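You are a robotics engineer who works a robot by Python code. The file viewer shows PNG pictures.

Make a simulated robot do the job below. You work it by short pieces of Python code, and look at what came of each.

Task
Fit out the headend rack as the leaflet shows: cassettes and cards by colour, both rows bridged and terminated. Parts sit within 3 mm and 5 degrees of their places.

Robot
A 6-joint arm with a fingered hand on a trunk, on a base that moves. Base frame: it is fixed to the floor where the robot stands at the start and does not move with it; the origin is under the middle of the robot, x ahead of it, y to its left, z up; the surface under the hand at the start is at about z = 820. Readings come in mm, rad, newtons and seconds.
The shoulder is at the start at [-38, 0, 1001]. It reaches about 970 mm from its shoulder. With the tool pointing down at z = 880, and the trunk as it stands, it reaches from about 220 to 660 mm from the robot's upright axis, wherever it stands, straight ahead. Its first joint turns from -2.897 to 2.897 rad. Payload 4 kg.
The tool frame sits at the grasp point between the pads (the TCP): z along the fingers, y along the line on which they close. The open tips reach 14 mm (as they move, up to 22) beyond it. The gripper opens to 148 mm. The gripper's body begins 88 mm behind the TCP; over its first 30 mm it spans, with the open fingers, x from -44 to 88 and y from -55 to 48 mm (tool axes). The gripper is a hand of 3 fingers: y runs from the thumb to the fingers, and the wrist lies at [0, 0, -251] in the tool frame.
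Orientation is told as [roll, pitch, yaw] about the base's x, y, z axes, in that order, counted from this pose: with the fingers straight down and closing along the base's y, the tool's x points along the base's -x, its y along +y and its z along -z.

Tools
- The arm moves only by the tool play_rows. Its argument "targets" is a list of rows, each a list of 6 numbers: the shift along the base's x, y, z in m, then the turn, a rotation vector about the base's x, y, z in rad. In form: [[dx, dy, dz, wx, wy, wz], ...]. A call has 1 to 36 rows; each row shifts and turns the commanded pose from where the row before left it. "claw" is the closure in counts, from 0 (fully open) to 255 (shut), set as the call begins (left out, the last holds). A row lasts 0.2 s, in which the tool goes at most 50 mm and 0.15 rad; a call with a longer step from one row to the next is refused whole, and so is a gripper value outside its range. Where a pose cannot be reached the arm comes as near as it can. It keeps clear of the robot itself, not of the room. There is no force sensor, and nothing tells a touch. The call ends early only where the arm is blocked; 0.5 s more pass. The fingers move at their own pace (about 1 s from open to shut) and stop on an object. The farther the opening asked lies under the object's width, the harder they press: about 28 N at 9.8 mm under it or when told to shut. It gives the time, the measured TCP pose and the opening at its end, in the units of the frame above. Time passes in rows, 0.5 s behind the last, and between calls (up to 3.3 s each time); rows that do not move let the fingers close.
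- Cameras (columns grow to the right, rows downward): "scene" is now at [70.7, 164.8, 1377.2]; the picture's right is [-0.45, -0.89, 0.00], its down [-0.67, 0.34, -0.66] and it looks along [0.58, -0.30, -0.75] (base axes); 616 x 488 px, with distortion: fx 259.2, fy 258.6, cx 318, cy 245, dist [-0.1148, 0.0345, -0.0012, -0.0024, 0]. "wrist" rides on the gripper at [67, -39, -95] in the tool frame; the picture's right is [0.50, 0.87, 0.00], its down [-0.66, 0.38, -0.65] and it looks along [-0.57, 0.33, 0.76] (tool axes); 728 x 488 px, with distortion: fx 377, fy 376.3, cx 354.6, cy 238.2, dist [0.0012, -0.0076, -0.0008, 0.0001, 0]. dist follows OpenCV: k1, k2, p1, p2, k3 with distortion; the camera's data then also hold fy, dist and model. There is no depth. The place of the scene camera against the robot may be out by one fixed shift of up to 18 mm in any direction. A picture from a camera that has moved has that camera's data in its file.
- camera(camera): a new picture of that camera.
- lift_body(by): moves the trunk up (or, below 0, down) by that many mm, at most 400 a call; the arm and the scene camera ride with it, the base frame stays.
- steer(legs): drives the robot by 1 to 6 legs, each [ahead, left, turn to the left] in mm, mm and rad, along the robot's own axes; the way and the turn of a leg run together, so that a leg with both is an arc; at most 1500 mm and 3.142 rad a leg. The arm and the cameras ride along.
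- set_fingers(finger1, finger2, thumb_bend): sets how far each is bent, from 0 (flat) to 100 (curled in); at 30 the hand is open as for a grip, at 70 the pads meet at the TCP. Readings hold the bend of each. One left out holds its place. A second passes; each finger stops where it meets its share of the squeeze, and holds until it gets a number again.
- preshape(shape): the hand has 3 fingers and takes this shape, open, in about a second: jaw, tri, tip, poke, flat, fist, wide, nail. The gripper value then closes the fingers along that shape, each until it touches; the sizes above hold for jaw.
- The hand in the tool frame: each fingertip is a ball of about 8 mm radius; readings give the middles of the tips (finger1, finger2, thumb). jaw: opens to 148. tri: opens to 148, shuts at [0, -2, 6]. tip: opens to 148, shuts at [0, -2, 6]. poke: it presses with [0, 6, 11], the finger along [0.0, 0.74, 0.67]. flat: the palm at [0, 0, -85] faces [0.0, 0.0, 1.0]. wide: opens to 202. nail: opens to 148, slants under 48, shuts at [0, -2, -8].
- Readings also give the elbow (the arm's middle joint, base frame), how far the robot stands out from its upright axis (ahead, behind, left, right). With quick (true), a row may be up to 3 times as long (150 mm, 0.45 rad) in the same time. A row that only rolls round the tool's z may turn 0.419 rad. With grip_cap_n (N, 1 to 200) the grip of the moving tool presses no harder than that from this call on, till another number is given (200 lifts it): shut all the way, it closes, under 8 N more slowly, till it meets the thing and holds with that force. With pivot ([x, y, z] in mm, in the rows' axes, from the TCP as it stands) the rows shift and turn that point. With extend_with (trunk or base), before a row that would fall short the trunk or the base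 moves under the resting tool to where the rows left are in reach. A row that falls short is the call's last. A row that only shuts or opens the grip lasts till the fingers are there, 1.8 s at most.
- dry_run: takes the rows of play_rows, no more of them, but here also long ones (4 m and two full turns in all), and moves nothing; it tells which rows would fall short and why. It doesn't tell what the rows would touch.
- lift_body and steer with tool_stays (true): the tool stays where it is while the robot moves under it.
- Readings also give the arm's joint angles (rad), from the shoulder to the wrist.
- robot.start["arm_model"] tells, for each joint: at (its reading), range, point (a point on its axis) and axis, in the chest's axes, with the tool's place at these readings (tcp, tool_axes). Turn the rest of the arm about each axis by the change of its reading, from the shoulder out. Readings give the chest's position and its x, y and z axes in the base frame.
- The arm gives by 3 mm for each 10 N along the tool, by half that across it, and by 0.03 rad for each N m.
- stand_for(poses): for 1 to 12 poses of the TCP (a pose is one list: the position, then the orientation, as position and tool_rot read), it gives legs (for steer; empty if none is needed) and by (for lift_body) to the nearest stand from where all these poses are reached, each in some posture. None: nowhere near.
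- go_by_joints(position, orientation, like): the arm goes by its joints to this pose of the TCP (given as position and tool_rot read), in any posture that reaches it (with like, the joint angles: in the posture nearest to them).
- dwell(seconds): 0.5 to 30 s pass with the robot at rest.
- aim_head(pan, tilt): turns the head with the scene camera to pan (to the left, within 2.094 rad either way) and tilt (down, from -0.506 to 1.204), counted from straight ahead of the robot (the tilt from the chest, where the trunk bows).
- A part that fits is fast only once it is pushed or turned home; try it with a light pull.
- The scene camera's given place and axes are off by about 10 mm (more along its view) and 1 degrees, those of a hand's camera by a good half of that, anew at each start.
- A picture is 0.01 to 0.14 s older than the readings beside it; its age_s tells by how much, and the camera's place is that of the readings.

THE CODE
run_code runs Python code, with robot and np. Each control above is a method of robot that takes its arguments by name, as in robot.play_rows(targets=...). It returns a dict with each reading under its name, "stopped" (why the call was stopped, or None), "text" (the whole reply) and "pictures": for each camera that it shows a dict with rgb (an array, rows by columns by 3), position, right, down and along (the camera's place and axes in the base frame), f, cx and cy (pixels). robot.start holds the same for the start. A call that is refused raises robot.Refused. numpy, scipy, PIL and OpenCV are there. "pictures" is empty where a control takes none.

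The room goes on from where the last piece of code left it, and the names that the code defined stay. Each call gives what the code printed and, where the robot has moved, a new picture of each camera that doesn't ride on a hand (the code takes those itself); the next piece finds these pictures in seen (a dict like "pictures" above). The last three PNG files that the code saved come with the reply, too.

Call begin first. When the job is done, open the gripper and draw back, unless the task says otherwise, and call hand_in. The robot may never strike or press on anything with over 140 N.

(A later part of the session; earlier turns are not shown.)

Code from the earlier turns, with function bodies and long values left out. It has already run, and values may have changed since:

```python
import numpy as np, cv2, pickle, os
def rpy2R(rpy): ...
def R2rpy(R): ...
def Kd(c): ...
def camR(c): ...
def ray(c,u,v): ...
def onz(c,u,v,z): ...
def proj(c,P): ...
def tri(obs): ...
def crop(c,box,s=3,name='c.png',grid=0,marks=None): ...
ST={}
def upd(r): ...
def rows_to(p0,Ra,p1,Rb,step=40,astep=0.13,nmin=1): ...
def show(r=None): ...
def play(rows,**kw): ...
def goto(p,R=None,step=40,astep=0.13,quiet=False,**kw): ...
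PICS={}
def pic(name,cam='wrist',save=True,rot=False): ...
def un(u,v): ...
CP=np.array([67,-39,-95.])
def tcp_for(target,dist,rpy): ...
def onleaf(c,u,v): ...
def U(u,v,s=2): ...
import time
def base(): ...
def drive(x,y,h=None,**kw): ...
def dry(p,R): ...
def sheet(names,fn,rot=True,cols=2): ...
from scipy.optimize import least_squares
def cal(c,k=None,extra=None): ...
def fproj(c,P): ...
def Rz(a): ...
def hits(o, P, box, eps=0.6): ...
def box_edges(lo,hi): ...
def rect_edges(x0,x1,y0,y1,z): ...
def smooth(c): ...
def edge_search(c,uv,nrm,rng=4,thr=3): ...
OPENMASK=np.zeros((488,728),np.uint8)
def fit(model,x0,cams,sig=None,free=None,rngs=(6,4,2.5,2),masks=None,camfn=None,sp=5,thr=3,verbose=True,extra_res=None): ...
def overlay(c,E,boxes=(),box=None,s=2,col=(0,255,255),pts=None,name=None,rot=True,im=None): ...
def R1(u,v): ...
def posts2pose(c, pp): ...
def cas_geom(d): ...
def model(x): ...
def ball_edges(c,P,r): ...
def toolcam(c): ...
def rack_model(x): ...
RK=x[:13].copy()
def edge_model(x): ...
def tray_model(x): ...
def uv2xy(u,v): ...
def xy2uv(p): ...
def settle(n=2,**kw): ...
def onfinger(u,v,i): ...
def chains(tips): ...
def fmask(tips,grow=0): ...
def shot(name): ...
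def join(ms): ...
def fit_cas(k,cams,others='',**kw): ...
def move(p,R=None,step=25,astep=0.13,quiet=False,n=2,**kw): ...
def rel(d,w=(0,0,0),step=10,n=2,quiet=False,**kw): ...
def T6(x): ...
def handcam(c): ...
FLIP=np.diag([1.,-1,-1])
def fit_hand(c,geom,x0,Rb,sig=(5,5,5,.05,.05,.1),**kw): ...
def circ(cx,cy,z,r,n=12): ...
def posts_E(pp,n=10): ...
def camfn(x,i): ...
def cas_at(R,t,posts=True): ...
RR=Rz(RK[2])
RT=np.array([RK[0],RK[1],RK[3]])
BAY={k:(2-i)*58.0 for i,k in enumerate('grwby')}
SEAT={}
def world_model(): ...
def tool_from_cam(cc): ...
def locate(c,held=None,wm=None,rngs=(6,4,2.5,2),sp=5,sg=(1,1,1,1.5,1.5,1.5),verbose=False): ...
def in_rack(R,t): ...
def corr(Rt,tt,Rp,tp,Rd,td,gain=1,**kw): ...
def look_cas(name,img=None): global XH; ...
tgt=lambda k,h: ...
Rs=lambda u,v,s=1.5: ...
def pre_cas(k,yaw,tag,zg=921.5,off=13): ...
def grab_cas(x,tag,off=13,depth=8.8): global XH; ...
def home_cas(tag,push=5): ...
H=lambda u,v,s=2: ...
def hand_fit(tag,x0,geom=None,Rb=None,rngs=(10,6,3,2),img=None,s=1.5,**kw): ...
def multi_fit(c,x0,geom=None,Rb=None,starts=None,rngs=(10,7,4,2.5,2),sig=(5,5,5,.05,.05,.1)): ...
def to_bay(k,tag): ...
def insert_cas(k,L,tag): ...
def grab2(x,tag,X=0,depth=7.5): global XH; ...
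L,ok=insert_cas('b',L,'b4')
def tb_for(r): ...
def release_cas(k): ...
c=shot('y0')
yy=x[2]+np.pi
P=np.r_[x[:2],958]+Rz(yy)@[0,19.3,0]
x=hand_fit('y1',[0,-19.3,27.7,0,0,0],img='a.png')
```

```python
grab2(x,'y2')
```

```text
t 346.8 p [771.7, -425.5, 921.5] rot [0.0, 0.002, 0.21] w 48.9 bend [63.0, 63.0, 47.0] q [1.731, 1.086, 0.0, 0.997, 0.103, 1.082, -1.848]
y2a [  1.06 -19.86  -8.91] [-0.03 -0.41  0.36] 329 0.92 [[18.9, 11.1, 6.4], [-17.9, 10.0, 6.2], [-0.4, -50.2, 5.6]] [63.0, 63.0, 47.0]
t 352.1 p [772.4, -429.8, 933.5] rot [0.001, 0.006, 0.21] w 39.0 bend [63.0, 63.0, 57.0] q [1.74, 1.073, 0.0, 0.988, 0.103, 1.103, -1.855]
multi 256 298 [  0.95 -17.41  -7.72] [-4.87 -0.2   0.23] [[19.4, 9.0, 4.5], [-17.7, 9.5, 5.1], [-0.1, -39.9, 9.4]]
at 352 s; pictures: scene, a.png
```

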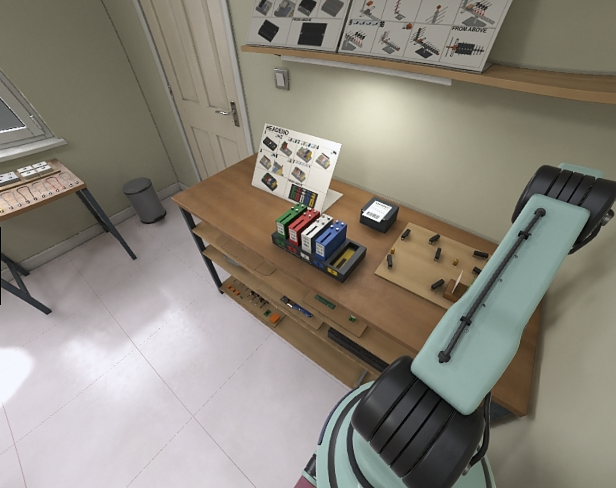

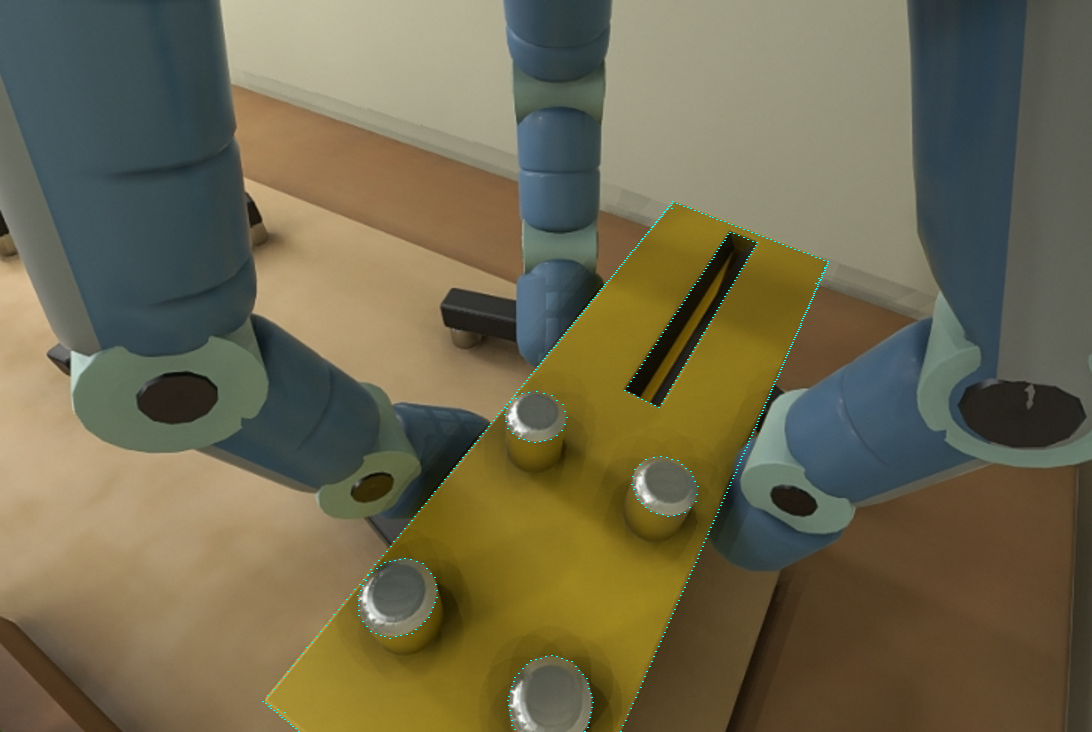

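```python
rel([0,0,55],step=10)
move([745,-290,1000],step=18)
move([630,-170,1022],step=20)
move([570,-110,1022],[0,0,-1.3],step=25,astep=0.1)
move([520,-60,1022],[0,0,-2.6],step=25,astep=0.1)
L=to_bay('y','y3')
```

```text
t 353.8 p [772.5, -430.3, 987.8] rot [0.001, 0.006, 0.21] w 39.0 bend [63.0, 63.0, 57.0] q [1.749, 1.009, 0.0, 0.953, 0.098, 1.203, -1.852]
t 356.0 p [743.9, -291.1, 1000.2] rot [0.001, 0.006, 0.21] w 39.0 bend [63.0, 63.0, 57.0] q [1.538, 0.916, 0.0, 1.056, 0.101, 1.171, -1.644]
t 358.3 p [629.9, -167.9, 1021.9] rot [0.001, 0.004, 0.21] w 39.0 bend [64.0, 63.0, 57.0] q [1.297, 0.66, 0.0, 1.436, 0.106, 1.026, -1.417]
t 362.0 p [571.2, -110.7, 1020.8] rot [-0.002, 0.001, -1.302] w 39.0 bend [64.0, 63.0, 57.0] q [1.159, 0.59, 0.0, 1.548, 0.103, 0.97, 0.229]
t 365.1 p [519.5, -59.7, 1022.4] rot [0.002, -0.002, -2.598] w 39.0 bend [64.0, 63.0, 57.0] q [1.028, 0.553, 0.0, 1.59, 0.096, 0.955, 1.658]
t 366.7 p [457.8, -14.9, 1012.6] rot [-0.088, 0.0, -2.968] w 39.0 bend [64.0, 63.0, 57.0] q [0.918, 0.499, 0.0, 1.712, 0.197, 0.831, 2.065]
y3a hand [  0.8  -17.54  -7.36] [-4.55 -0.01  0.34] (299, 0.96) | loc (199, 0.32, array([ 0.1,  1.4, -0.7, -0.7,  0.6,  0.1])) 
   top [   0.41 -116.62  151.17] rot [ 0.33 -0.04 -0.32] bottom [   0.48 -116.05   51.17]
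y3b hand [  0.8  -17.54  -7.35] [-4.52 -0.04  0.34] (298, 0.96) | loc (142, 0.3, array([ 1.5, -0.2,  0.8,  0. ,  0.9,  0.1])) 
   top [   1.58 -117.32  119.98] rot [ 0.5  -0.06 -0.3 ] bottom [   1.68 -116.45   19.98]
y3c hand [  0.8  -17.54  -7.35] [-4.55 -0.03  0.34] (298, 0.97) | loc (114, 0.24, array([-0.2,  0.7,  0.8, -0.2,  0.9, -1.1])) 
   top [  -0.02 -116.15  106.34] rot [-0.32  0.02  0.23] bottom [  -0.06 -116.7     6.34]
at 369 s; pictures: scene, a.png
```

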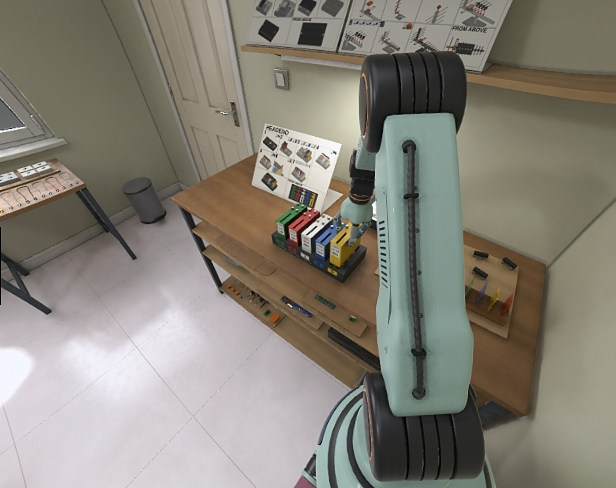

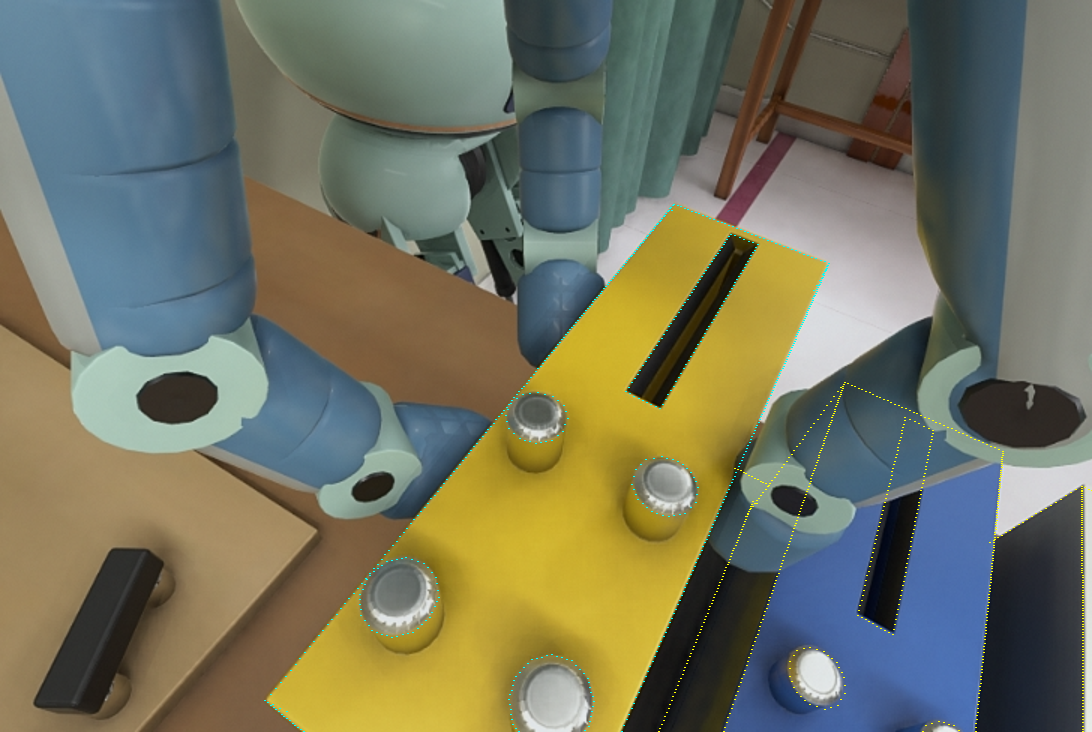

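```python
L,ok=insert_cas('y',L,'y4'); print(ok)
if ok: print(home_cas('y5'))
```

```text
y4d hand [  0.8  -17.54  -7.35] [-4.57 -0.04  0.34] (298, 0.96) | loc (112, 0.34, array([ 2.2,  1.2,  0.1, -0.2,  0.2, -0.4])) 
   top [  -0.86 -115.25  103.17] rot [-0.44  0.04  0.19] bottom [  -0.92 -116.01    3.17]
y4e0 hand [  0.8  -17.54  -7.35] [-4.56 -0.04  0.34] (298, 0.96) | loc (100, 0.31, array([ 0.8,  1.2,  0.3, -0.2,  0.3, -0.3])) 
   top [   0.82 -115.92   94.93] rot [ 0.03 -0.06 -0.32] bottom [   0.92 -115.86   -5.07]
y4e1 hand [  0.69 -17.58  -7.34] [-4.52  0.32  0.47] (300, 0.98) | loc (103, 0.4, array([ 1.1,  0.8,  0.2,  0.2,  0. , -0.5])) 
   top [  -0.95 -116.11   88.46] rot [ 0.43 -0.07  0.03] bottom [  -0.82 -115.36  -11.54]
y4e2 hand [  0.78 -17.59  -7.34] [-4.57 -0.04  0.42] (298, 0.96) | loc (96, 0.37, array([ 1.6,  1.4,  0. , -0.1,  0.6, -0.1])) 
   top [   0.36 -115.35   82.13] rot [-0.1  -0.01  0.14] bottom [   0.37 -115.52  -17.87]
y4f0 hand [  0.79 -17.6   -7.33] [-4.6  -0.08  0.45] (298, 0.97) | loc (73, 0.43, array([ 0.9,  0.4, -0.5,  0.1,  0.1,  0.1])) 
   top [   0.5  -115.27   78.58] rot [-0.16  0.03  0.02] bottom [   0.46 -115.54  -21.42]
y4f1 hand [  0.75 -17.64  -7.35] [-4.6  -0.24  0.53] (298, 0.96) | loc (74, 0.32, array([1.6, 0.4, 0.7, 0.2, 0.1, 0.1])) 
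   top [   1.03 -116.03   76.33] rot [-0.08  0.21  0.04] bottom [   0.65 -116.17  -23.67]
y4f2 hand [  0.78 -17.62  -7.43] [-4.55 -0.21  0.53] (299, 0.96) | loc (47, 0.31, array([ 2.2,  0.8,  0.6, -0.5,  1.1,  0.5])) 
   top [   1.36 -115.99   74.7 ] rot [-0.06  0.14  0.02] bottom [   1.12 -116.09  -25.3 ]
y4f3 hand [  0.75 -17.55  -7.63] [-4.5  -0.27  0.48] (299, 0.97) | loc (71, 0.41, array([-0.1,  0.8, -0.2,  0.2, -0.2, -0.1])) 
   top [   0.21 -116.13   74.38] rot [0.03 0.19 0.1 ] bottom [  -0.13 -116.08  -25.61]
True
y5p hand [  0.83 -17.66  -9.54] [-4.95 -0.62  0.66] (154, 0.78) | loc (76, 0.34, array([ 0.9,  0. ,  0.1,  0.2,  0.3, -0.2])) 
   top [   0.41 -113.27   74.48] rot [ 0.23  0.37 -0.19] bottom [  -0.22 -112.87  -25.51]
y5q hand [  0.42 -16.85  -7.9 ] [-4.38 -0.19  0.57] (307, 0.96) | loc (74, 0.34, array([ 0.5, -0.1, -0.6,  0.4, -0.2, -0.1])) 
   top [   0.24 -116.21   74.45] rot [0.12 0.12 0.05] bottom [   0.02 -116.    -25.55]
74.45439956931693
at 380 s; pictures: scene, a.png
```

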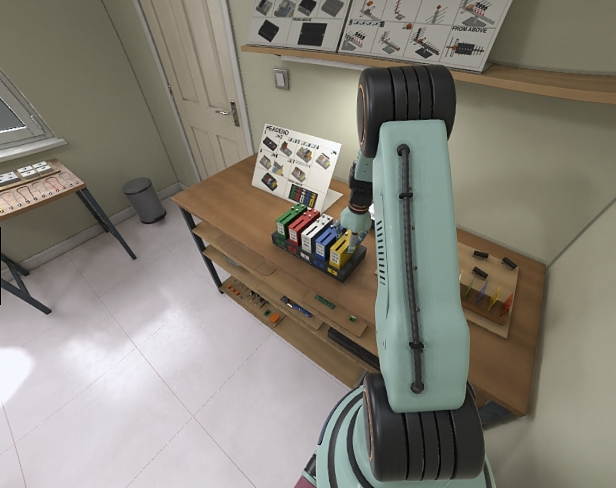

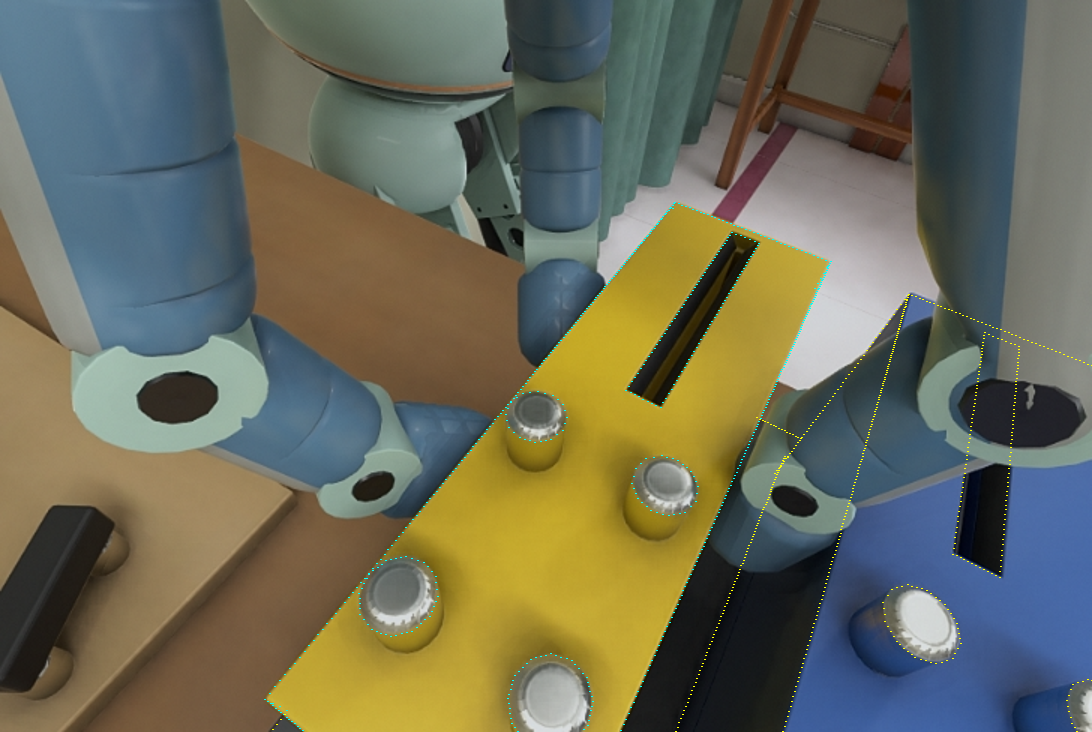

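```python
rel([0,0,5],step=2,quiet=True); L=look_cas('y6'); rel([0,0,-4],step=2,quiet=True)
if in_rack(*L[2:])[0][2]<75.2:
    r=upd(robot.set_fingers(finger1=52,finger2=52)); print(r['fingertips'],r['bend'])
    rel([0,0,26],step=6); SEAT['y']=(RR,RT+RR@[0,BAY['y'],74]); print(ST['r']['fingertips'])
    rel([0,0,55],step=25,claw=0)
    vs=[([470,40,943],230,[0,0,-2.4]),([465,70,943],230,[0,0,-1.9]),([450,120,943],260,[0,0,0.9])]
    for i,(t,d,rpy) in enumerate(vs):
        if i==2: move([440,20,1040],[0,0,-0.5],step=40)
        move(tcp_for(t,d,rpy),rpy,step=40); shot('k%d'%i)
    sheet(['k0','k1','k2'],'a.png')
```

```text
y6 hand [  0.32 -17.13  -7.65] [-4.27 -0.15  0.58] (305, 0.96) | loc (72, 0.32, array([ 0.5, -0.1, -0.6,  0.4, -0.2,  0.1])) 
   top [   0.25 -116.19   74.43] rot [0.14 0.11 0.05] bottom [   0.05 -115.95  -25.57]
[[35.8, 20.4, 6.6], [-35.8, 18.4, 7.1], [0.1, -41.5, 9.6]] [52.0, 52.0, 57.0]
t 385.2 p [457.2, -14.5, 960.0] rot [-0.081, 0.003, -2.956] w 56.1 bend [52.0, 52.0, 57.0] q [0.909, 0.583, 0.0, 1.737, 0.208, 0.726, 2.042]
[[35.8, 21.4, 5.6], [-34.8, 20.1, 6.5], [0.6, -41.1, 9.8]]
t 386.5 p [458.2, -16.1, 1014.3] rot [-0.081, 0.003, -2.956] w 147.6 bend [30.0, 30.0, 30.0] q [0.918, 0.497, 0.0, 1.703, 0.185, 0.845, 2.065]
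t 388.1 p [491.8, 110.6, 1023.8] rot [0.003, -0.005, -2.403] w 147.6 bend [30.0, 30.0, 30.0] q [0.794, 0.833, 0.0, 1.031, 0.068, 1.216, 1.73]
t 389.4 p [451.5, 140.9, 1020.8] rot [0.002, 0.002, -1.898] w 147.6 bend [30.0, 30.0, 30.0] q [0.716, 0.834, 0.0, 1.025, 0.065, 1.211, 1.306]
t 392.2 p [440.7, 20.4, 1039.4] rot [-0.004, 0.003, -0.5] w 147.6 bend [30.0, 30.0, 30.0] q [0.822, 0.524, 0.0, 1.56, 0.086, 0.998, -0.223]
t 394.9 p [435.4, 29.4, 1045.1] rot [0.005, -0.002, 0.898] w 147.6 bend [30.0, 30.0, 30.0] q [0.806, 0.522, 0.0, 1.543, 0.084, 1.011, -1.606]
at 395 s; pictures: scene, a.png
```

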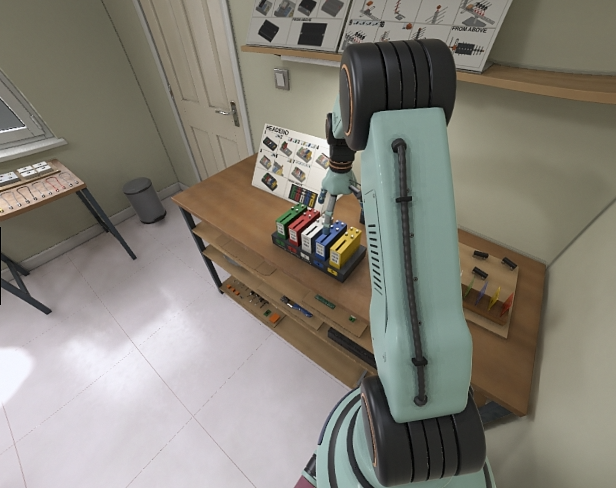

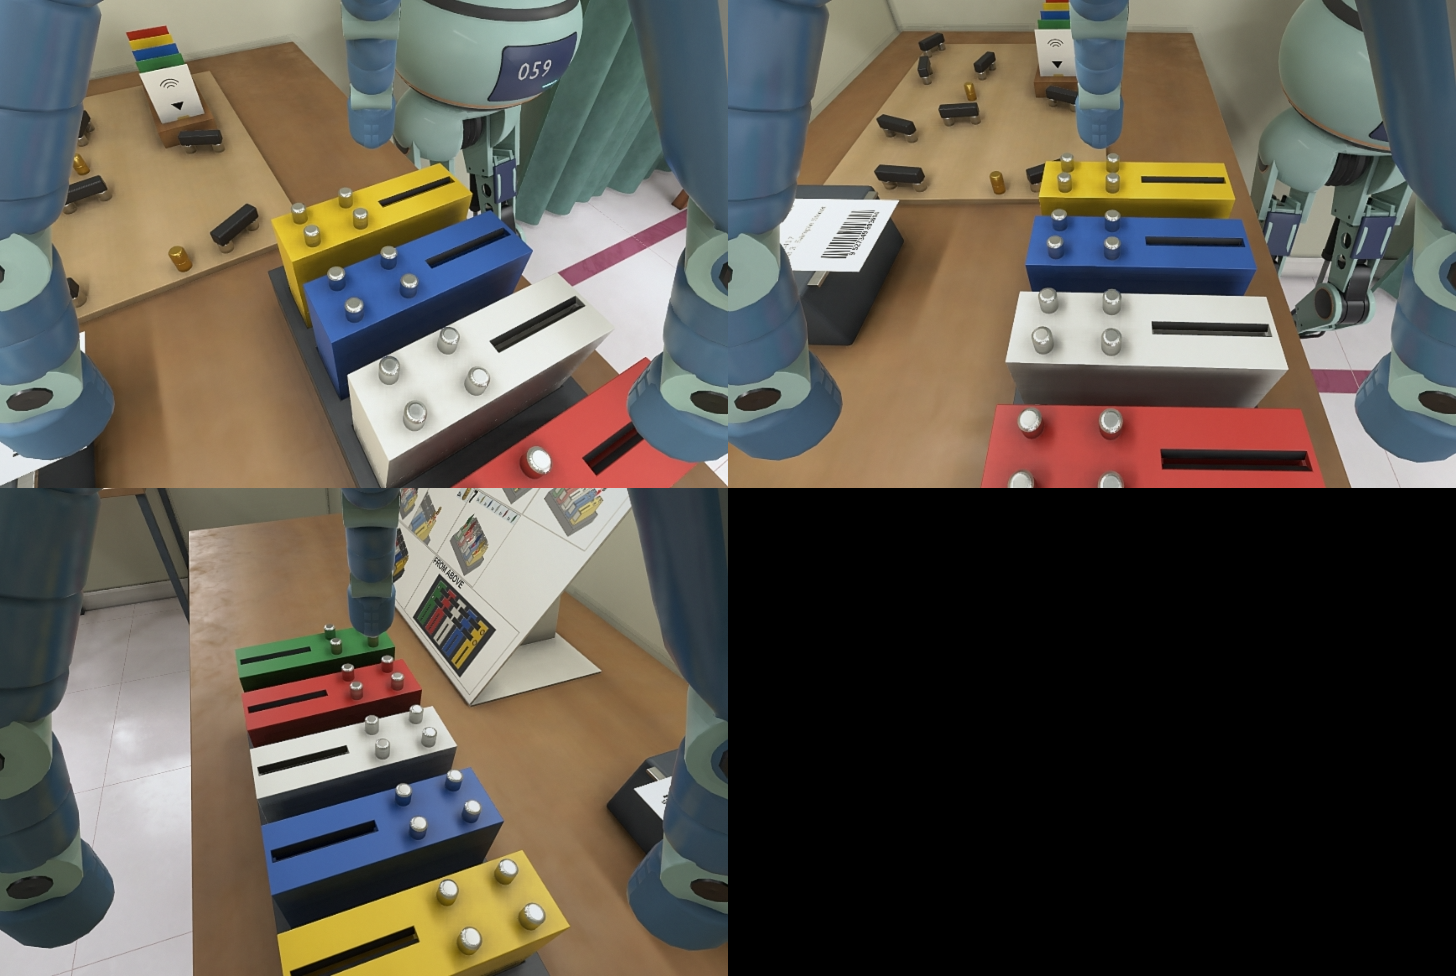

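```python
def fit_seated(cams,init=None):
    N=len(cams)
    def m(x):
        return join([rack_model(RK)]+[cas_at(RR@Rz(x[4*i+3]),RT+RR@[x[4*i],BAY[k]+x[4*i+1],74+x[4*i+2]]) for i,k in enumerate('grwby')])
    x=fit(m,np.zeros(20+6*N),cams,sig=np.r_[[1,1,1,.01]*5,[1,1,1,1.5,1.5,1.5]*N],camfn=lambda x,i:cal(cams[i],None,x[20+6*i:26+6*i]),rngs=(5,3,2),sp=6)
    y=x[:20].reshape(5,4).copy(); y[:,3]=np.degrees(y[:,3]); print(y); return x
xs=fit_seated([PICS[k] for k in ['k0','k1','k2','after_b','after_w']][:3])
for i,k in enumerate('grwby'): SEAT[k]=(RR@Rz(xs[4*i+3]),RT+RR@[xs[4*i],BAY[k]+xs[4*i+1],74+xs[4*i+2]])
move([520,-130,1030],[0,0,0.6],step=40)
vs=[([580,-105,845],190,[0,0,0.5]),([580,-105,845],190,[0,0,1.3]),([580,-105,845],200,[0.3,0,0.0])]
for t,d,rpy in vs:
    p=tcp_for(t,d,rpy); R=rpy2R(rpy); print(p,[(p+R@np.array(q)).round() for q in ST['r']['fingertips']],p+R@CP)
```

```text
n 1813 median |res| 0.13 px, inliers(<1px) 0.95
[[ 0.17  0.13 -0.07 -0.16]
 [ 0.09  0.1   0.05  0.5 ]
 [ 0.1   0.07  0.08 -0.24]
 [ 0.09  0.1   0.1  -0.12]
 [ 0.09  0.07 -0.07  0.11]]
t 396.4 p [517.9, -132.9, 1029.7] rot [-0.001, -0.004, 0.595] w 147.6 bend [30.0, 30.0, 30.0] q [1.141, 0.443, 0.0, 1.775, 0.108, 0.885, -1.663]
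[ 555.49 -144.77  893.75] [array([ 473., -143.,  888.]), array([597., -75., 888.]), array([ 595., -217.,  888.])] [ 515.39 -211.12  988.75]
[ 591.45 -150.29  893.75] [array([ 532., -208.,  888.]), array([570., -71., 888.]), array([ 671., -173.,  888.])] [ 611.11 -225.28  988.75]
[ 533.76 -146.88  891.  ] [array([ 462., -106.,  897.]), array([ 604., -106.,  897.]), array([ 533., -224.,  861.])] [ 466.76 -212.22  970.23]
at 396 s; pictures: scene
```

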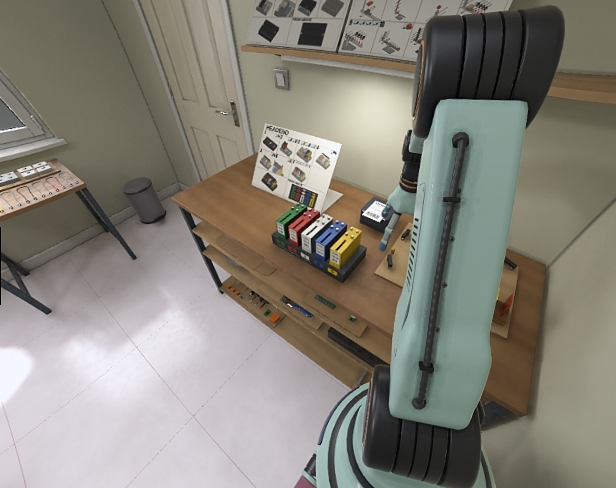

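```python
move([555,-150,960],[0,0,0.5],step=30); move([555,-148,898],[0,0,0.5],step=20); shot('n0')
move([591,-150,898],[0,0,1.3],step=20); shot('n1')
move([580,-160,905],[0,0,0.0],step=20); shot('n2')
for i in range(3):
    c=PICS['n%d'%i]; u,v=fproj(cal(c),[580,-100,842])[0].astype(int); crop(c,(u-150,v-100,u+150,v+100),4,'abc'[i]+'.png',grid=20); print(u,v)
```

```text
t 397.4 p [557.9, -150.4, 961.7] rot [-0.001, 0.005, 0.51] w 147.6 bend [30.0, 30.0, 30.0] q [1.196, 0.616, 0.0, 1.714, 0.122, 0.785, -1.649]
t 398.9 p [555.1, -144.9, 897.3] rot [0.002, -0.001, 0.493] w 147.6 bend [30.0, 30.0, 30.0] q [1.176, 0.726, 0.0, 1.735, 0.145, 0.649, -1.642]
t 400.8 p [591.0, -149.4, 895.8] rot [-0.002, 0.002, 1.305] w 147.6 bend [30.0, 30.0, 30.0] q [1.216, 0.785, 0.0, 1.613, 0.127, 0.716, -2.475]
t 403.6 p [580.3, -162.6, 904.5] rot [-0.004, -0.004, -0.003] w 147.6 bend [30.0, 30.0, 30.0] q [1.227, 0.74, 0.0, 1.676, 0.133, 0.696, -1.183]
360 234
352 236
466 193
at 404 s; pictures: scene, a.png, b.png, c.png
```

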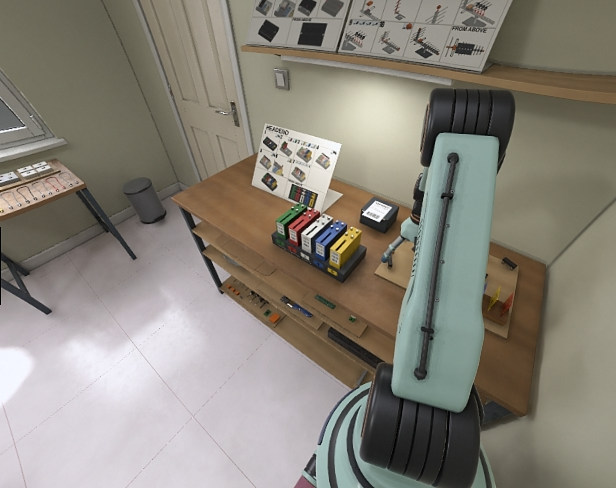

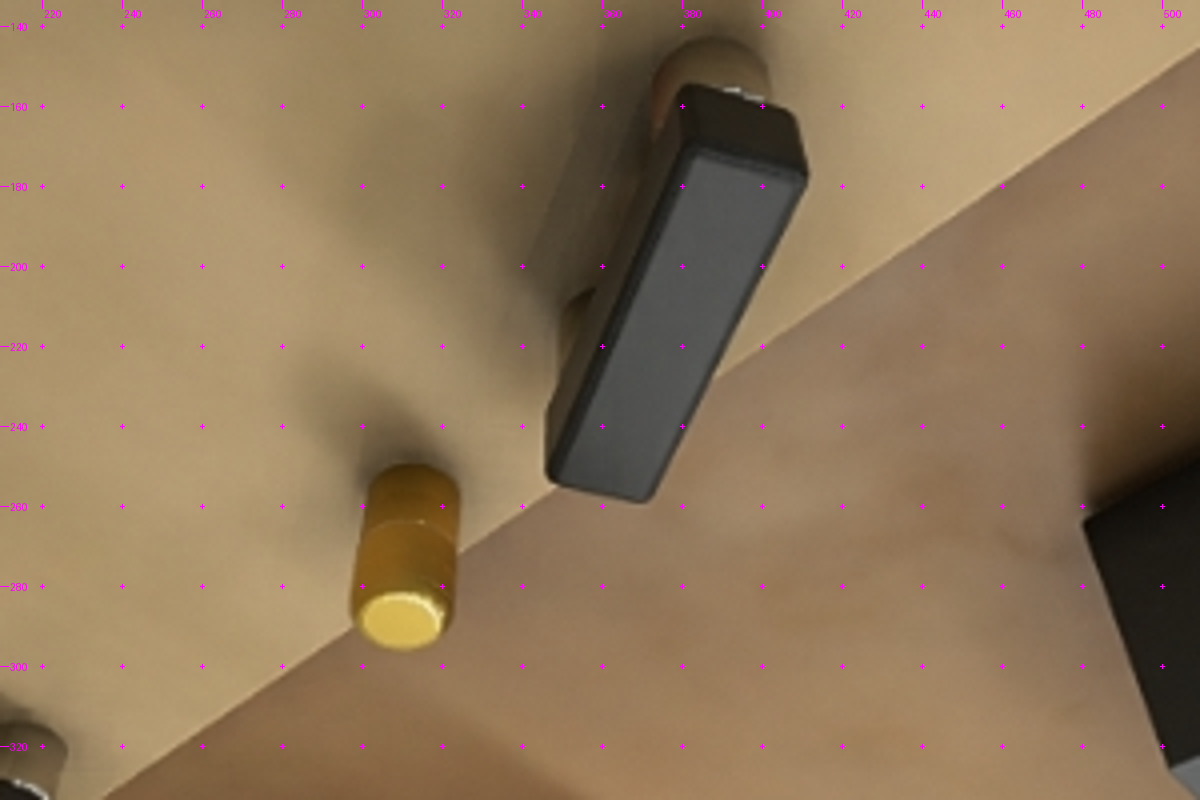

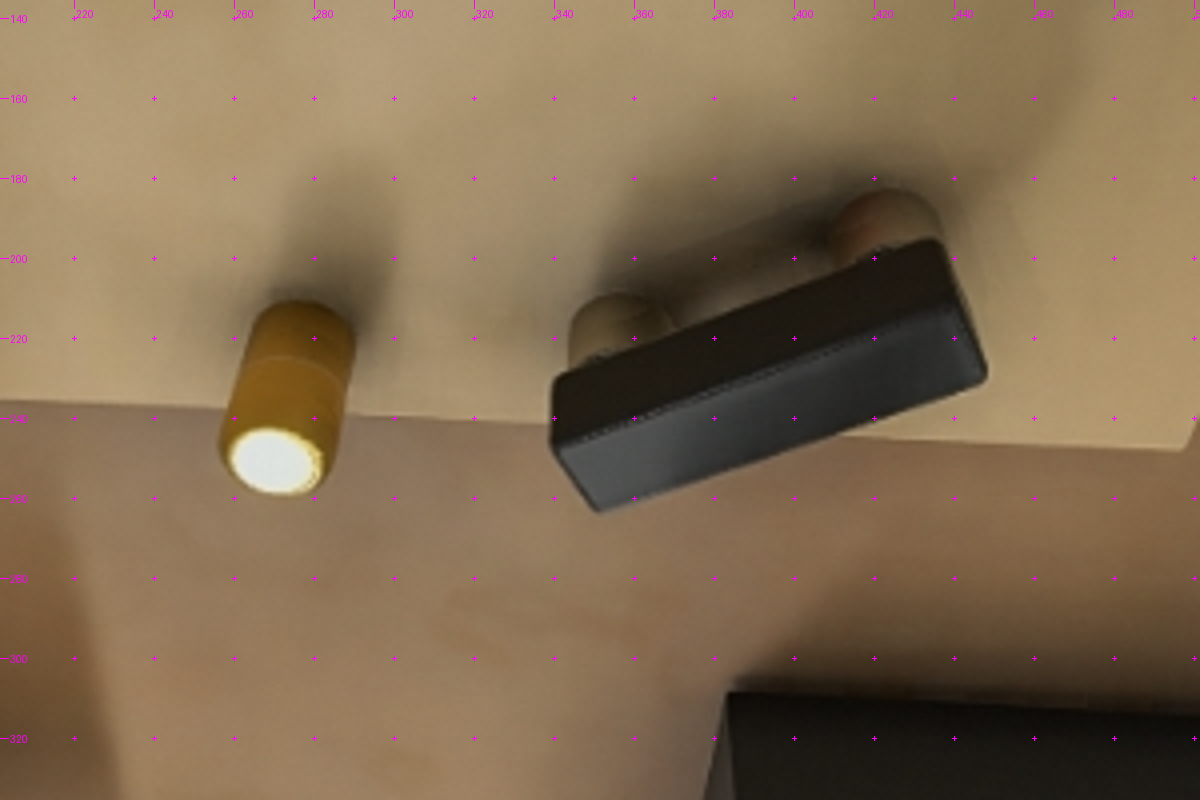

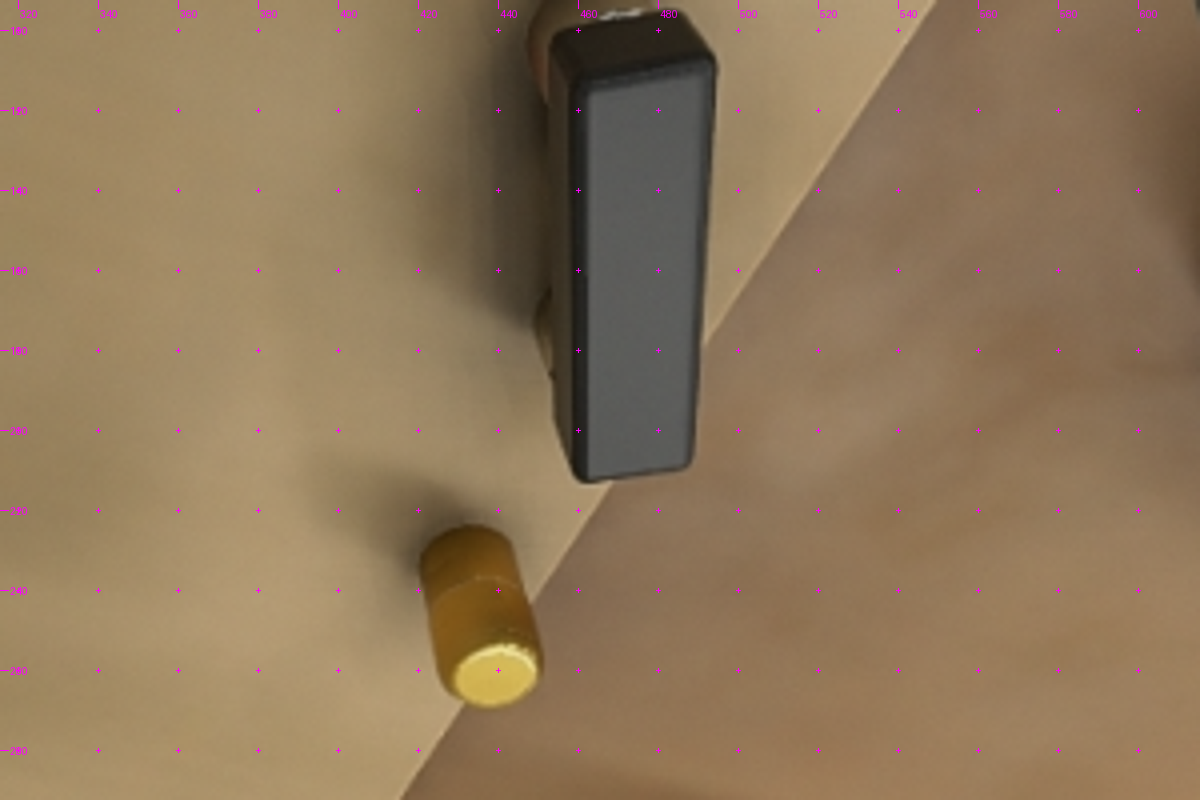

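```python
lib6 = r'''
def fit2(model,x0,cams,camfn,sig,free=None,rngs=(6,4,2.5,2),sp=3,thr=3,verbose=False):
    """model(x,cam)->(edges, boxes, weights); fixed edge count"""
    x=np.array(x0,float); xin=x.copy(); sig=np.array(sig,float); free=np.arange(len(x)) if free is None else np.array(free)
    for rng in rngs:
        obs=[]
        for i,c0 in enumerate(cams):
            c=camfn(x,i); E,boxes,we=model(x,c); a=fproj(c,E[:,0]); b=fproj(c,E[:,1]); ln=np.linalg.norm(b-a,axis=1)
            idx=[];ts=[]
            for e in np.nonzero(we>0)[0]:
                if ((E[e]-c['position'])@c['along']).min()<20 or ln[e]<2: continue
                n=int(min(60,max(1,ln[e]//sp))); idx+=[e]*n; ts+=list((np.arange(n)+.5)/n)
            if not idx: obs.append(None); continue
            idx=np.array(idx);ts=np.array(ts)[:,None]; P=E[idx,0]*(1-ts)+E[idx,1]*ts
            uv=fproj(c,P); tg=fproj(c,P+(E[idx,1]-E[idx,0])*1e-3)-uv; tg/=np.linalg.norm(tg,axis=1)[:,None]; nr=np.c_[-tg[:,1],tg[:,0]]
            H,W=c['rgb'].shape[:2]; ok=(uv[:,0]>6)&(uv[:,0]<W-7)&(uv[:,1]>6)&(uv[:,1]<H-7)
            for bx in boxes: ok&=~hits(c['position'],P,bx)
            m=c0.get('mask',OPENMASK)
            if m is not None: ok&=m[np.clip(uv[:,1].round().astype(int),0,H-1),np.clip(uv[:,0].round().astype(int),0,W-1)]==0
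            idx,ts,uv,nr=idx[ok],ts[ok],uv[ok],nr[ok]
            if not len(idx): obs.append(None); continue
            q,ok,g=edge_search(c,uv,nr,rng,thr)
            obs.append((idx[ok],ts[ok],q[ok],nr[ok],np.clip(g[ok]/15,0.3,1)*we[idx[ok]]))
        def res(z,pr=True):
            y=x.copy(); y[free]=z; out=[np.zeros(0)]
            for i,o in enumerate(obs):
                if o is None or not len(o[0]): continue
                idx,ts,q,nr,w=o; c=camfn(y,i); E=model(y,c)[0]
                d=((fproj(c,E[idx,0]*(1-ts)+E[idx,1]*ts)-q)*nr).sum(1)
                if pr:
                    s=rng/5; d=w*np.sign(d)*s*np.sqrt(np.log1p((d/s)**2))
                out.append(d)
            if pr: out.append(((y-xin)/sig)[free])
            return np.concatenate(out)
        s=least_squares(res,x[free],x_scale=sig[free],max_nfev=15); x[free]=s.x
    d=res(x[free],False); fit2.d=d; fit2.obs=obs; fit2.J=s.jac
    fit2.q=(len(d),round(float((np.abs(d)<1).mean()),2) if len(d) else 0)
    if verbose: print('n',len(d),'median %.2f inl %.2f'%(np.median(np.abs(d)),(np.abs(d)<1).mean()))
    return x
def rbox_sil(o,lo,hi,r,win=0.4,trim=1.0):
    """edges of a rounded box seen from o (part frame)"""
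    lo=np.array(lo,float);hi=np.array(hi,float);E=[];w=[]
    for ax in range(3):
        a,b=(ax+1)%3,(ax+2)%3
        for sa in (-1,1):
            for sb in (-1,1):
                p=np.zeros(3); p[a]=(hi[a]-r if sa>0 else lo[a]+r); p[b]=(hi[b]-r if sb>0 else lo[b]+r)
                va=(o[a]-p[a])*sa-r; vb=(o[b]-p[b])*sb-r
                n=np.zeros(3)
                if va>0 and vb>0: n[a]=sa*.707;n[b]=sb*.707; ww=win
                elif va<=0 and vb<=0: ww=0
                else:
                    da,db=o[a]-p[a],o[b]-p[b]; h=np.hypot(da,db); n[a]=-db/h; n[b]=da/h
                    if n[a]*sa+n[b]*sb<0: n=-n
                    ww=1
                p0=p+r*n;p1=p0.copy(); p0[ax]=lo[ax]+r+trim; p1[ax]=hi[ax]-r-trim
                E.append([p0,p1]); w.append(ww)
    return np.array(E),np.array(w,float)
def cyl_sil(o,cx,cy,r,z0,z1,n=6,top=False,ws=1,wb=1):
    a0=np.arctan2(o[1]-cy,o[0]-cx); d=np.hypot(o[1]-cy,o[0]-cx); h=np.arccos(min(1,r/max(d,r+1e-6)))
    E=[[(cx+r*np.cos(a0+s*h),cy+r*np.sin(a0+s*h),z0+.5),(cx+r*np.cos(a0+s*h),cy+r*np.sin(a0+s*h),z1-.5)] for s in (-1,1)]
    th=a0+np.linspace(-h,h,n+1); rr=r*(1+0.66*(1/np.cos(h/n)-1)); Q=np.c_[cx+rr*np.cos(th),cy+rr*np.sin(th),np.full(n+1,z0)]
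    return np.concatenate([np.array(E),np.stack([Q[:-1],Q[1:]],1)]),np.r_[ws,ws,[wb]*n]
def bridge_at(R,t,o,d=None):
    """origin: middle of the sockets' bottom plane, X along the bar"""
    L,Wd,z0,z1,rs,rr,pt=BD if d is None else d; ol=R.T@(o-t)
    E,w=rbox_sil(ol,(-L/2,-Wd/2,z0),(L/2,Wd/2,z1),rr); Es=[E];ws=[w]
    for s in (-1,1):
        E,w=cyl_sil(ol,s*pt/2,0,rs,0,z0-1,ws=0.6,wb=0.6); Es.append(E); ws.append(w)
    B=[(R,t,(-L/2+.3,-Wd/2+.3,z0+.3),(L/2-.3,Wd/2-.3,z1-.3))]+[(R,t,(s*pt/2-rs*.72,-rs*.72,0),(s*pt/2+rs*.72,rs*.72,z0)) for s in (-1,1)]
    return np.concatenate(Es)@R.T+t,B,np.concatenate(ws)
def term_at(R,t,o,d=None):
    r,h,rt,hs=TD if d is None else d; ol=R.T@(o-t)
    E,w=cyl_sil(ol,0,0,r,0,h-1.5,n=6)
    E=np.concatenate([E,circ(0,0,h,rt,12)]); w=np.r_[w,[0.7]*12]
    return E@R.T+t,[],w
def ov2(c,m,box=None,s=3,name=None,**kw):
    E,B,w=m
    return overlay(c,E[w>0],B,box=box,s=s,name=name,**kw)
def around(c,P,a=150,b=100):
    u,v=fproj(c,np.array(P,float))[0].astype(int); return (u-a,v-b,u+a,v+b)
'''
open('lib6.py','w').write(lib6); exec(lib6)
cams=[PICS['n%d'%i] for i in range(3)]; cc=[cal(c) for c in cams]
A1=tri([(cc[0],382,170),(cc[1],439,212),(cc[2],459,112)])[0]; A2=tri([(cc[0],410,178),(cc[1],448,229),(cc[2],494,107)])[0]
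A3=tri([(cc[0],371,259),(cc[1],351,263),(cc[2],488,209)])[0]; A4=tri([(cc[0],347,253),(cc[1],340,247),(cc[2],460,212)])[0]
T1=tri([(cc[0],309.5,289),(cc[1],270.5,251),(cc[2],439.5,262)])[0]
print(A1,A2,A3,A4,T1)
ctr=(A1+A2+A3+A4)/4; d=(A3+A4-A1-A2); ang=np.arctan2(d[1],d[0])
BD=np.array([52,14,12,26,7,1.5,36.]); TD=np.array([7,26,5.5,10.])
def m(x,c):
    a=bridge_at(Rz(x[3]),x[:3],c['position'],x[4:11]); b=term_at(np.eye(3),np.r_[x[11:13],x[2]],c['position'],x[13:17])
    return np.concatenate([a[0],b[0]]),a[1],np.r_[a[2],b[2]]
x0=np.r_[ctr[:2],ctr[2]-26,ang,BD,T1[:2],TD,np.zeros(18)]
sig=np.r_[3,3,3,.1,3,3,3,3,2,.1,.05,3,3,2,3,2,1,[.6,.6,.6,1.2,1.2,1.2]*3]
camfn=lambda x,i:cal(cams[i],None,x[17+6*i:23+6*i])
x=fit2(m,x0,cams,camfn,sig,rngs=(8,6,4,2.5,2),verbose=True); print(x[:4],x[4:11],x[11:17],x[17:])
for i in range(2): c=camfn(x,i); ov2(c,m(x,c),around(c,[580,-100,842]),4,'ab'[i]+'.png')
XB=x
```

```text
[ 549.27 -133.47  852.88] [ 541.15 -123.91  852.27] [578.4  -91.64 852.02] [ 586.19 -101.61  852.47] [617.84 -88.8  851.24]
n 526 median 0.20 inl 0.88
[ 563.72 -112.7   827.57    0.71] [50.42 13.95 12.35 25.8   6.99  1.52 36.  ] [617.9  -88.85   6.92  23.54   5.48  10.  ] [ 0.46 -0.5   0.1   0.34  0.37 -0.05  0.22 -0.06 -0.19  0.03  0.21 -0.01 -0.14  0.73  0.3  -0.55 -0.22  0.22]
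at 404 s; pictures: a.png, b.png
```

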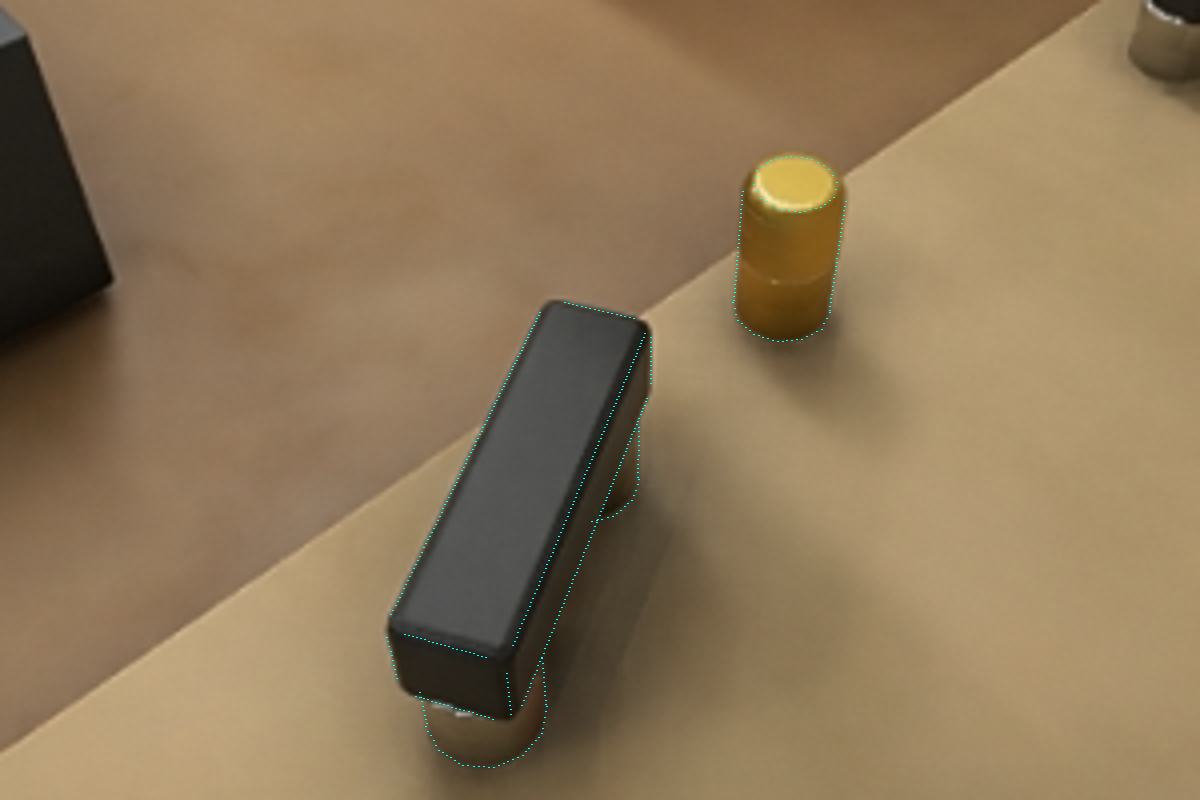

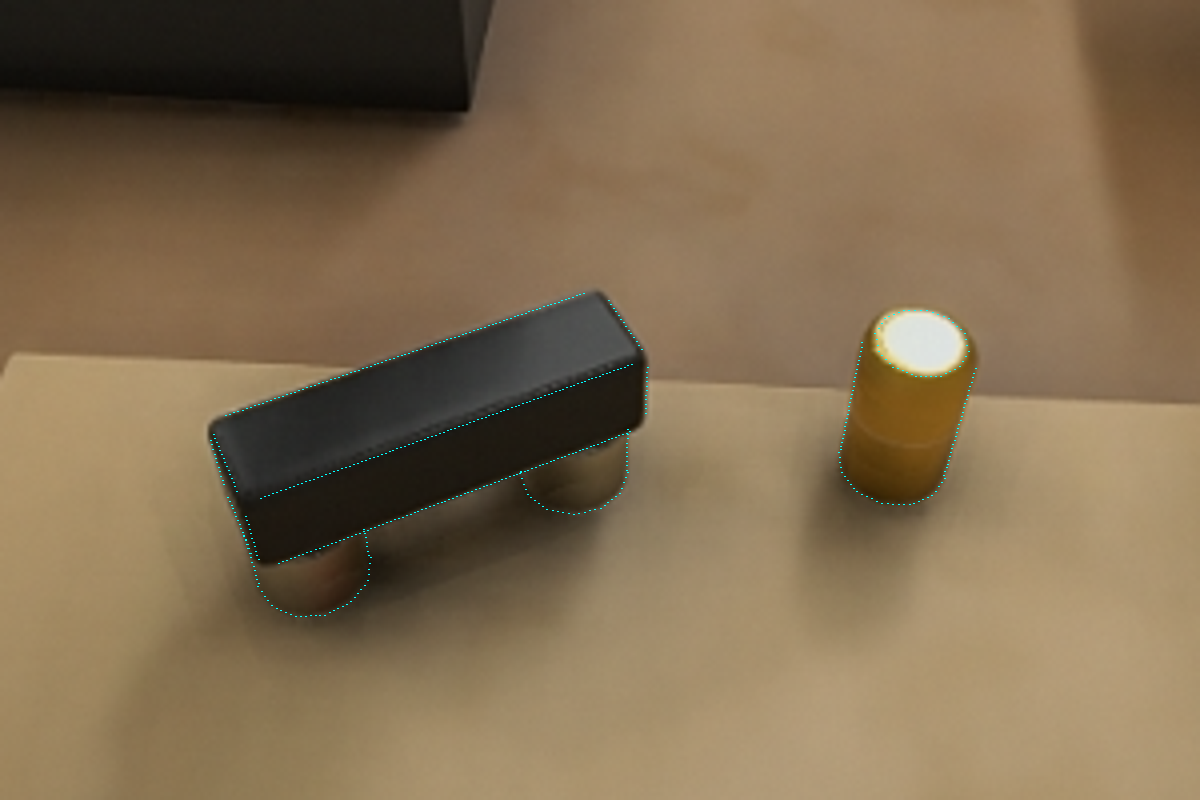

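```python
BD=np.array([50.2,14,12.3,25.9,7,1.5,36.]); TD=np.array([7,23.7,5.5,10.]); ZT=828.0
def fit_part(c,geom,x0,Rb=FLIP,sig=(4,4,4,.08,.08,.1),rngs=(10,7,4,2.5,2),starts=None,free=None):
    hc=handcam(c); best=None
    def m(x,cam):
        R,t=T6(x); return geom(R@Rb,t,cam['position'])
    for d in starts or [np.zeros(6)]:
        x=fit2(m,np.array(x0,float)+d,[c],lambda x,i:hc,sig,rngs=rngs,free=free); sc=(np.abs(fit2.d)<0.8).sum()
        if best is None or sc>best[0]: best=(sc,x,fit2.q)
    fit_part.q=best[2]; return best[1],m(best[1],hc),hc
def part_fit(tag,geom,x0,img=None,**kw):
    c=shot(tag); x,mm,hc=fit_part(c,geom,x0,**kw)
    print(tag,x[:3],np.degrees(x[3:]),fit_part.q,c['tips'],ST['r']['bend'])
    if img: ov2(hc,mm,around(hc,x[:3]-[0,0,15],150,125),3,img)
    return x
r=upd(robot.set_fingers(finger1=63,finger2=63,thumb_bend=59)); settle(3); print(ST['r']['fingertips'])
yaw=0.71; P=np.r_[563.7,-112.7,ZT+25+26]+Rz(yaw)@[0,6,0]
move(P+[0,0,20],[0,0,yaw],step=20); move(P,[0,0,yaw],step=10); settle(3)
x=part_fit('B1a',bridge_at,[0,-6,51,0,0,0],'a.png',sig=(4,4,3,.01,.01,.1))
```

```text
[[17.9, 10.0, 6.0], [-17.7, 11.7, 6.0], [-0.3, -28.0, 6.5]]
t 407.4 p [559.0, -107.2, 901.0] rot [0.009, 0.005, 0.716] w 27.6 bend [63.0, 63.0, 59.0] q [1.124, 0.764, 0.0, 1.627, 0.138, 0.721, -1.799]
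t 408.5 p [559.6, -108.3, 878.6] rot [0.0, -0.003, 0.705] w 27.6 bend [63.0, 63.0, 59.0] q [1.121, 0.799, 0.0, 1.634, 0.136, 0.668, -1.789]
B1a [-2.54 -4.33 58.09] [-0.13  0.07 -0.02] (141, 0.52) [[17.9, 10.0, 6.0], [-17.7, 11.7, 6.0], [-0.3, -28.0, 6.5]] [63.0, 63.0, 59.0]
at 409 s; pictures: scene, a.png
```

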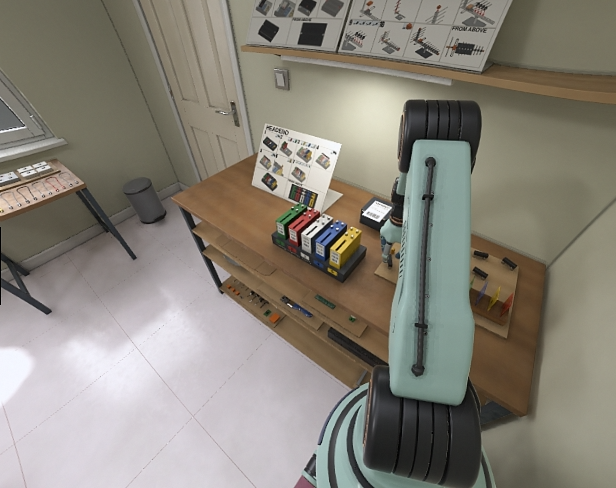

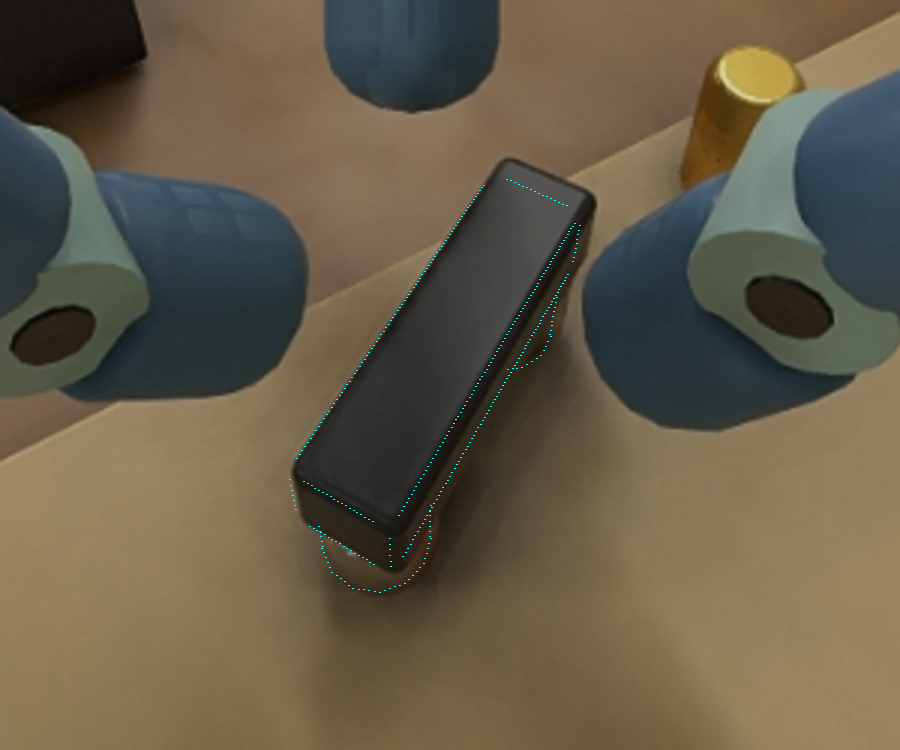

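```python
XY=[np.array([a,b,0,0,0,0.]) for a,b in [(0,0),(2,0),(-2,0),(0,1.5),(0,-1.5)]]
t0=time.time()
x,mm,hc=fit_part(PICS['B1a'],bridge_at,[0,-6,51,0,0,0],sig=(4,4,1,.01,.01,.1),rngs=(5,3,2),starts=XY); print(x[:3],np.degrees(x[3:]),fit_part.q,time.time()-t0)
ov2(hc,mm,around(hc,x[:3]-[0,0,15],150,125),3,'a.png')
```

```text
[-0.38 -6.86 50.28] [-0.18 -0.04 -0.04] (135, 0.76) 0.2713799476623535
at 409 s; pictures: a.png
```

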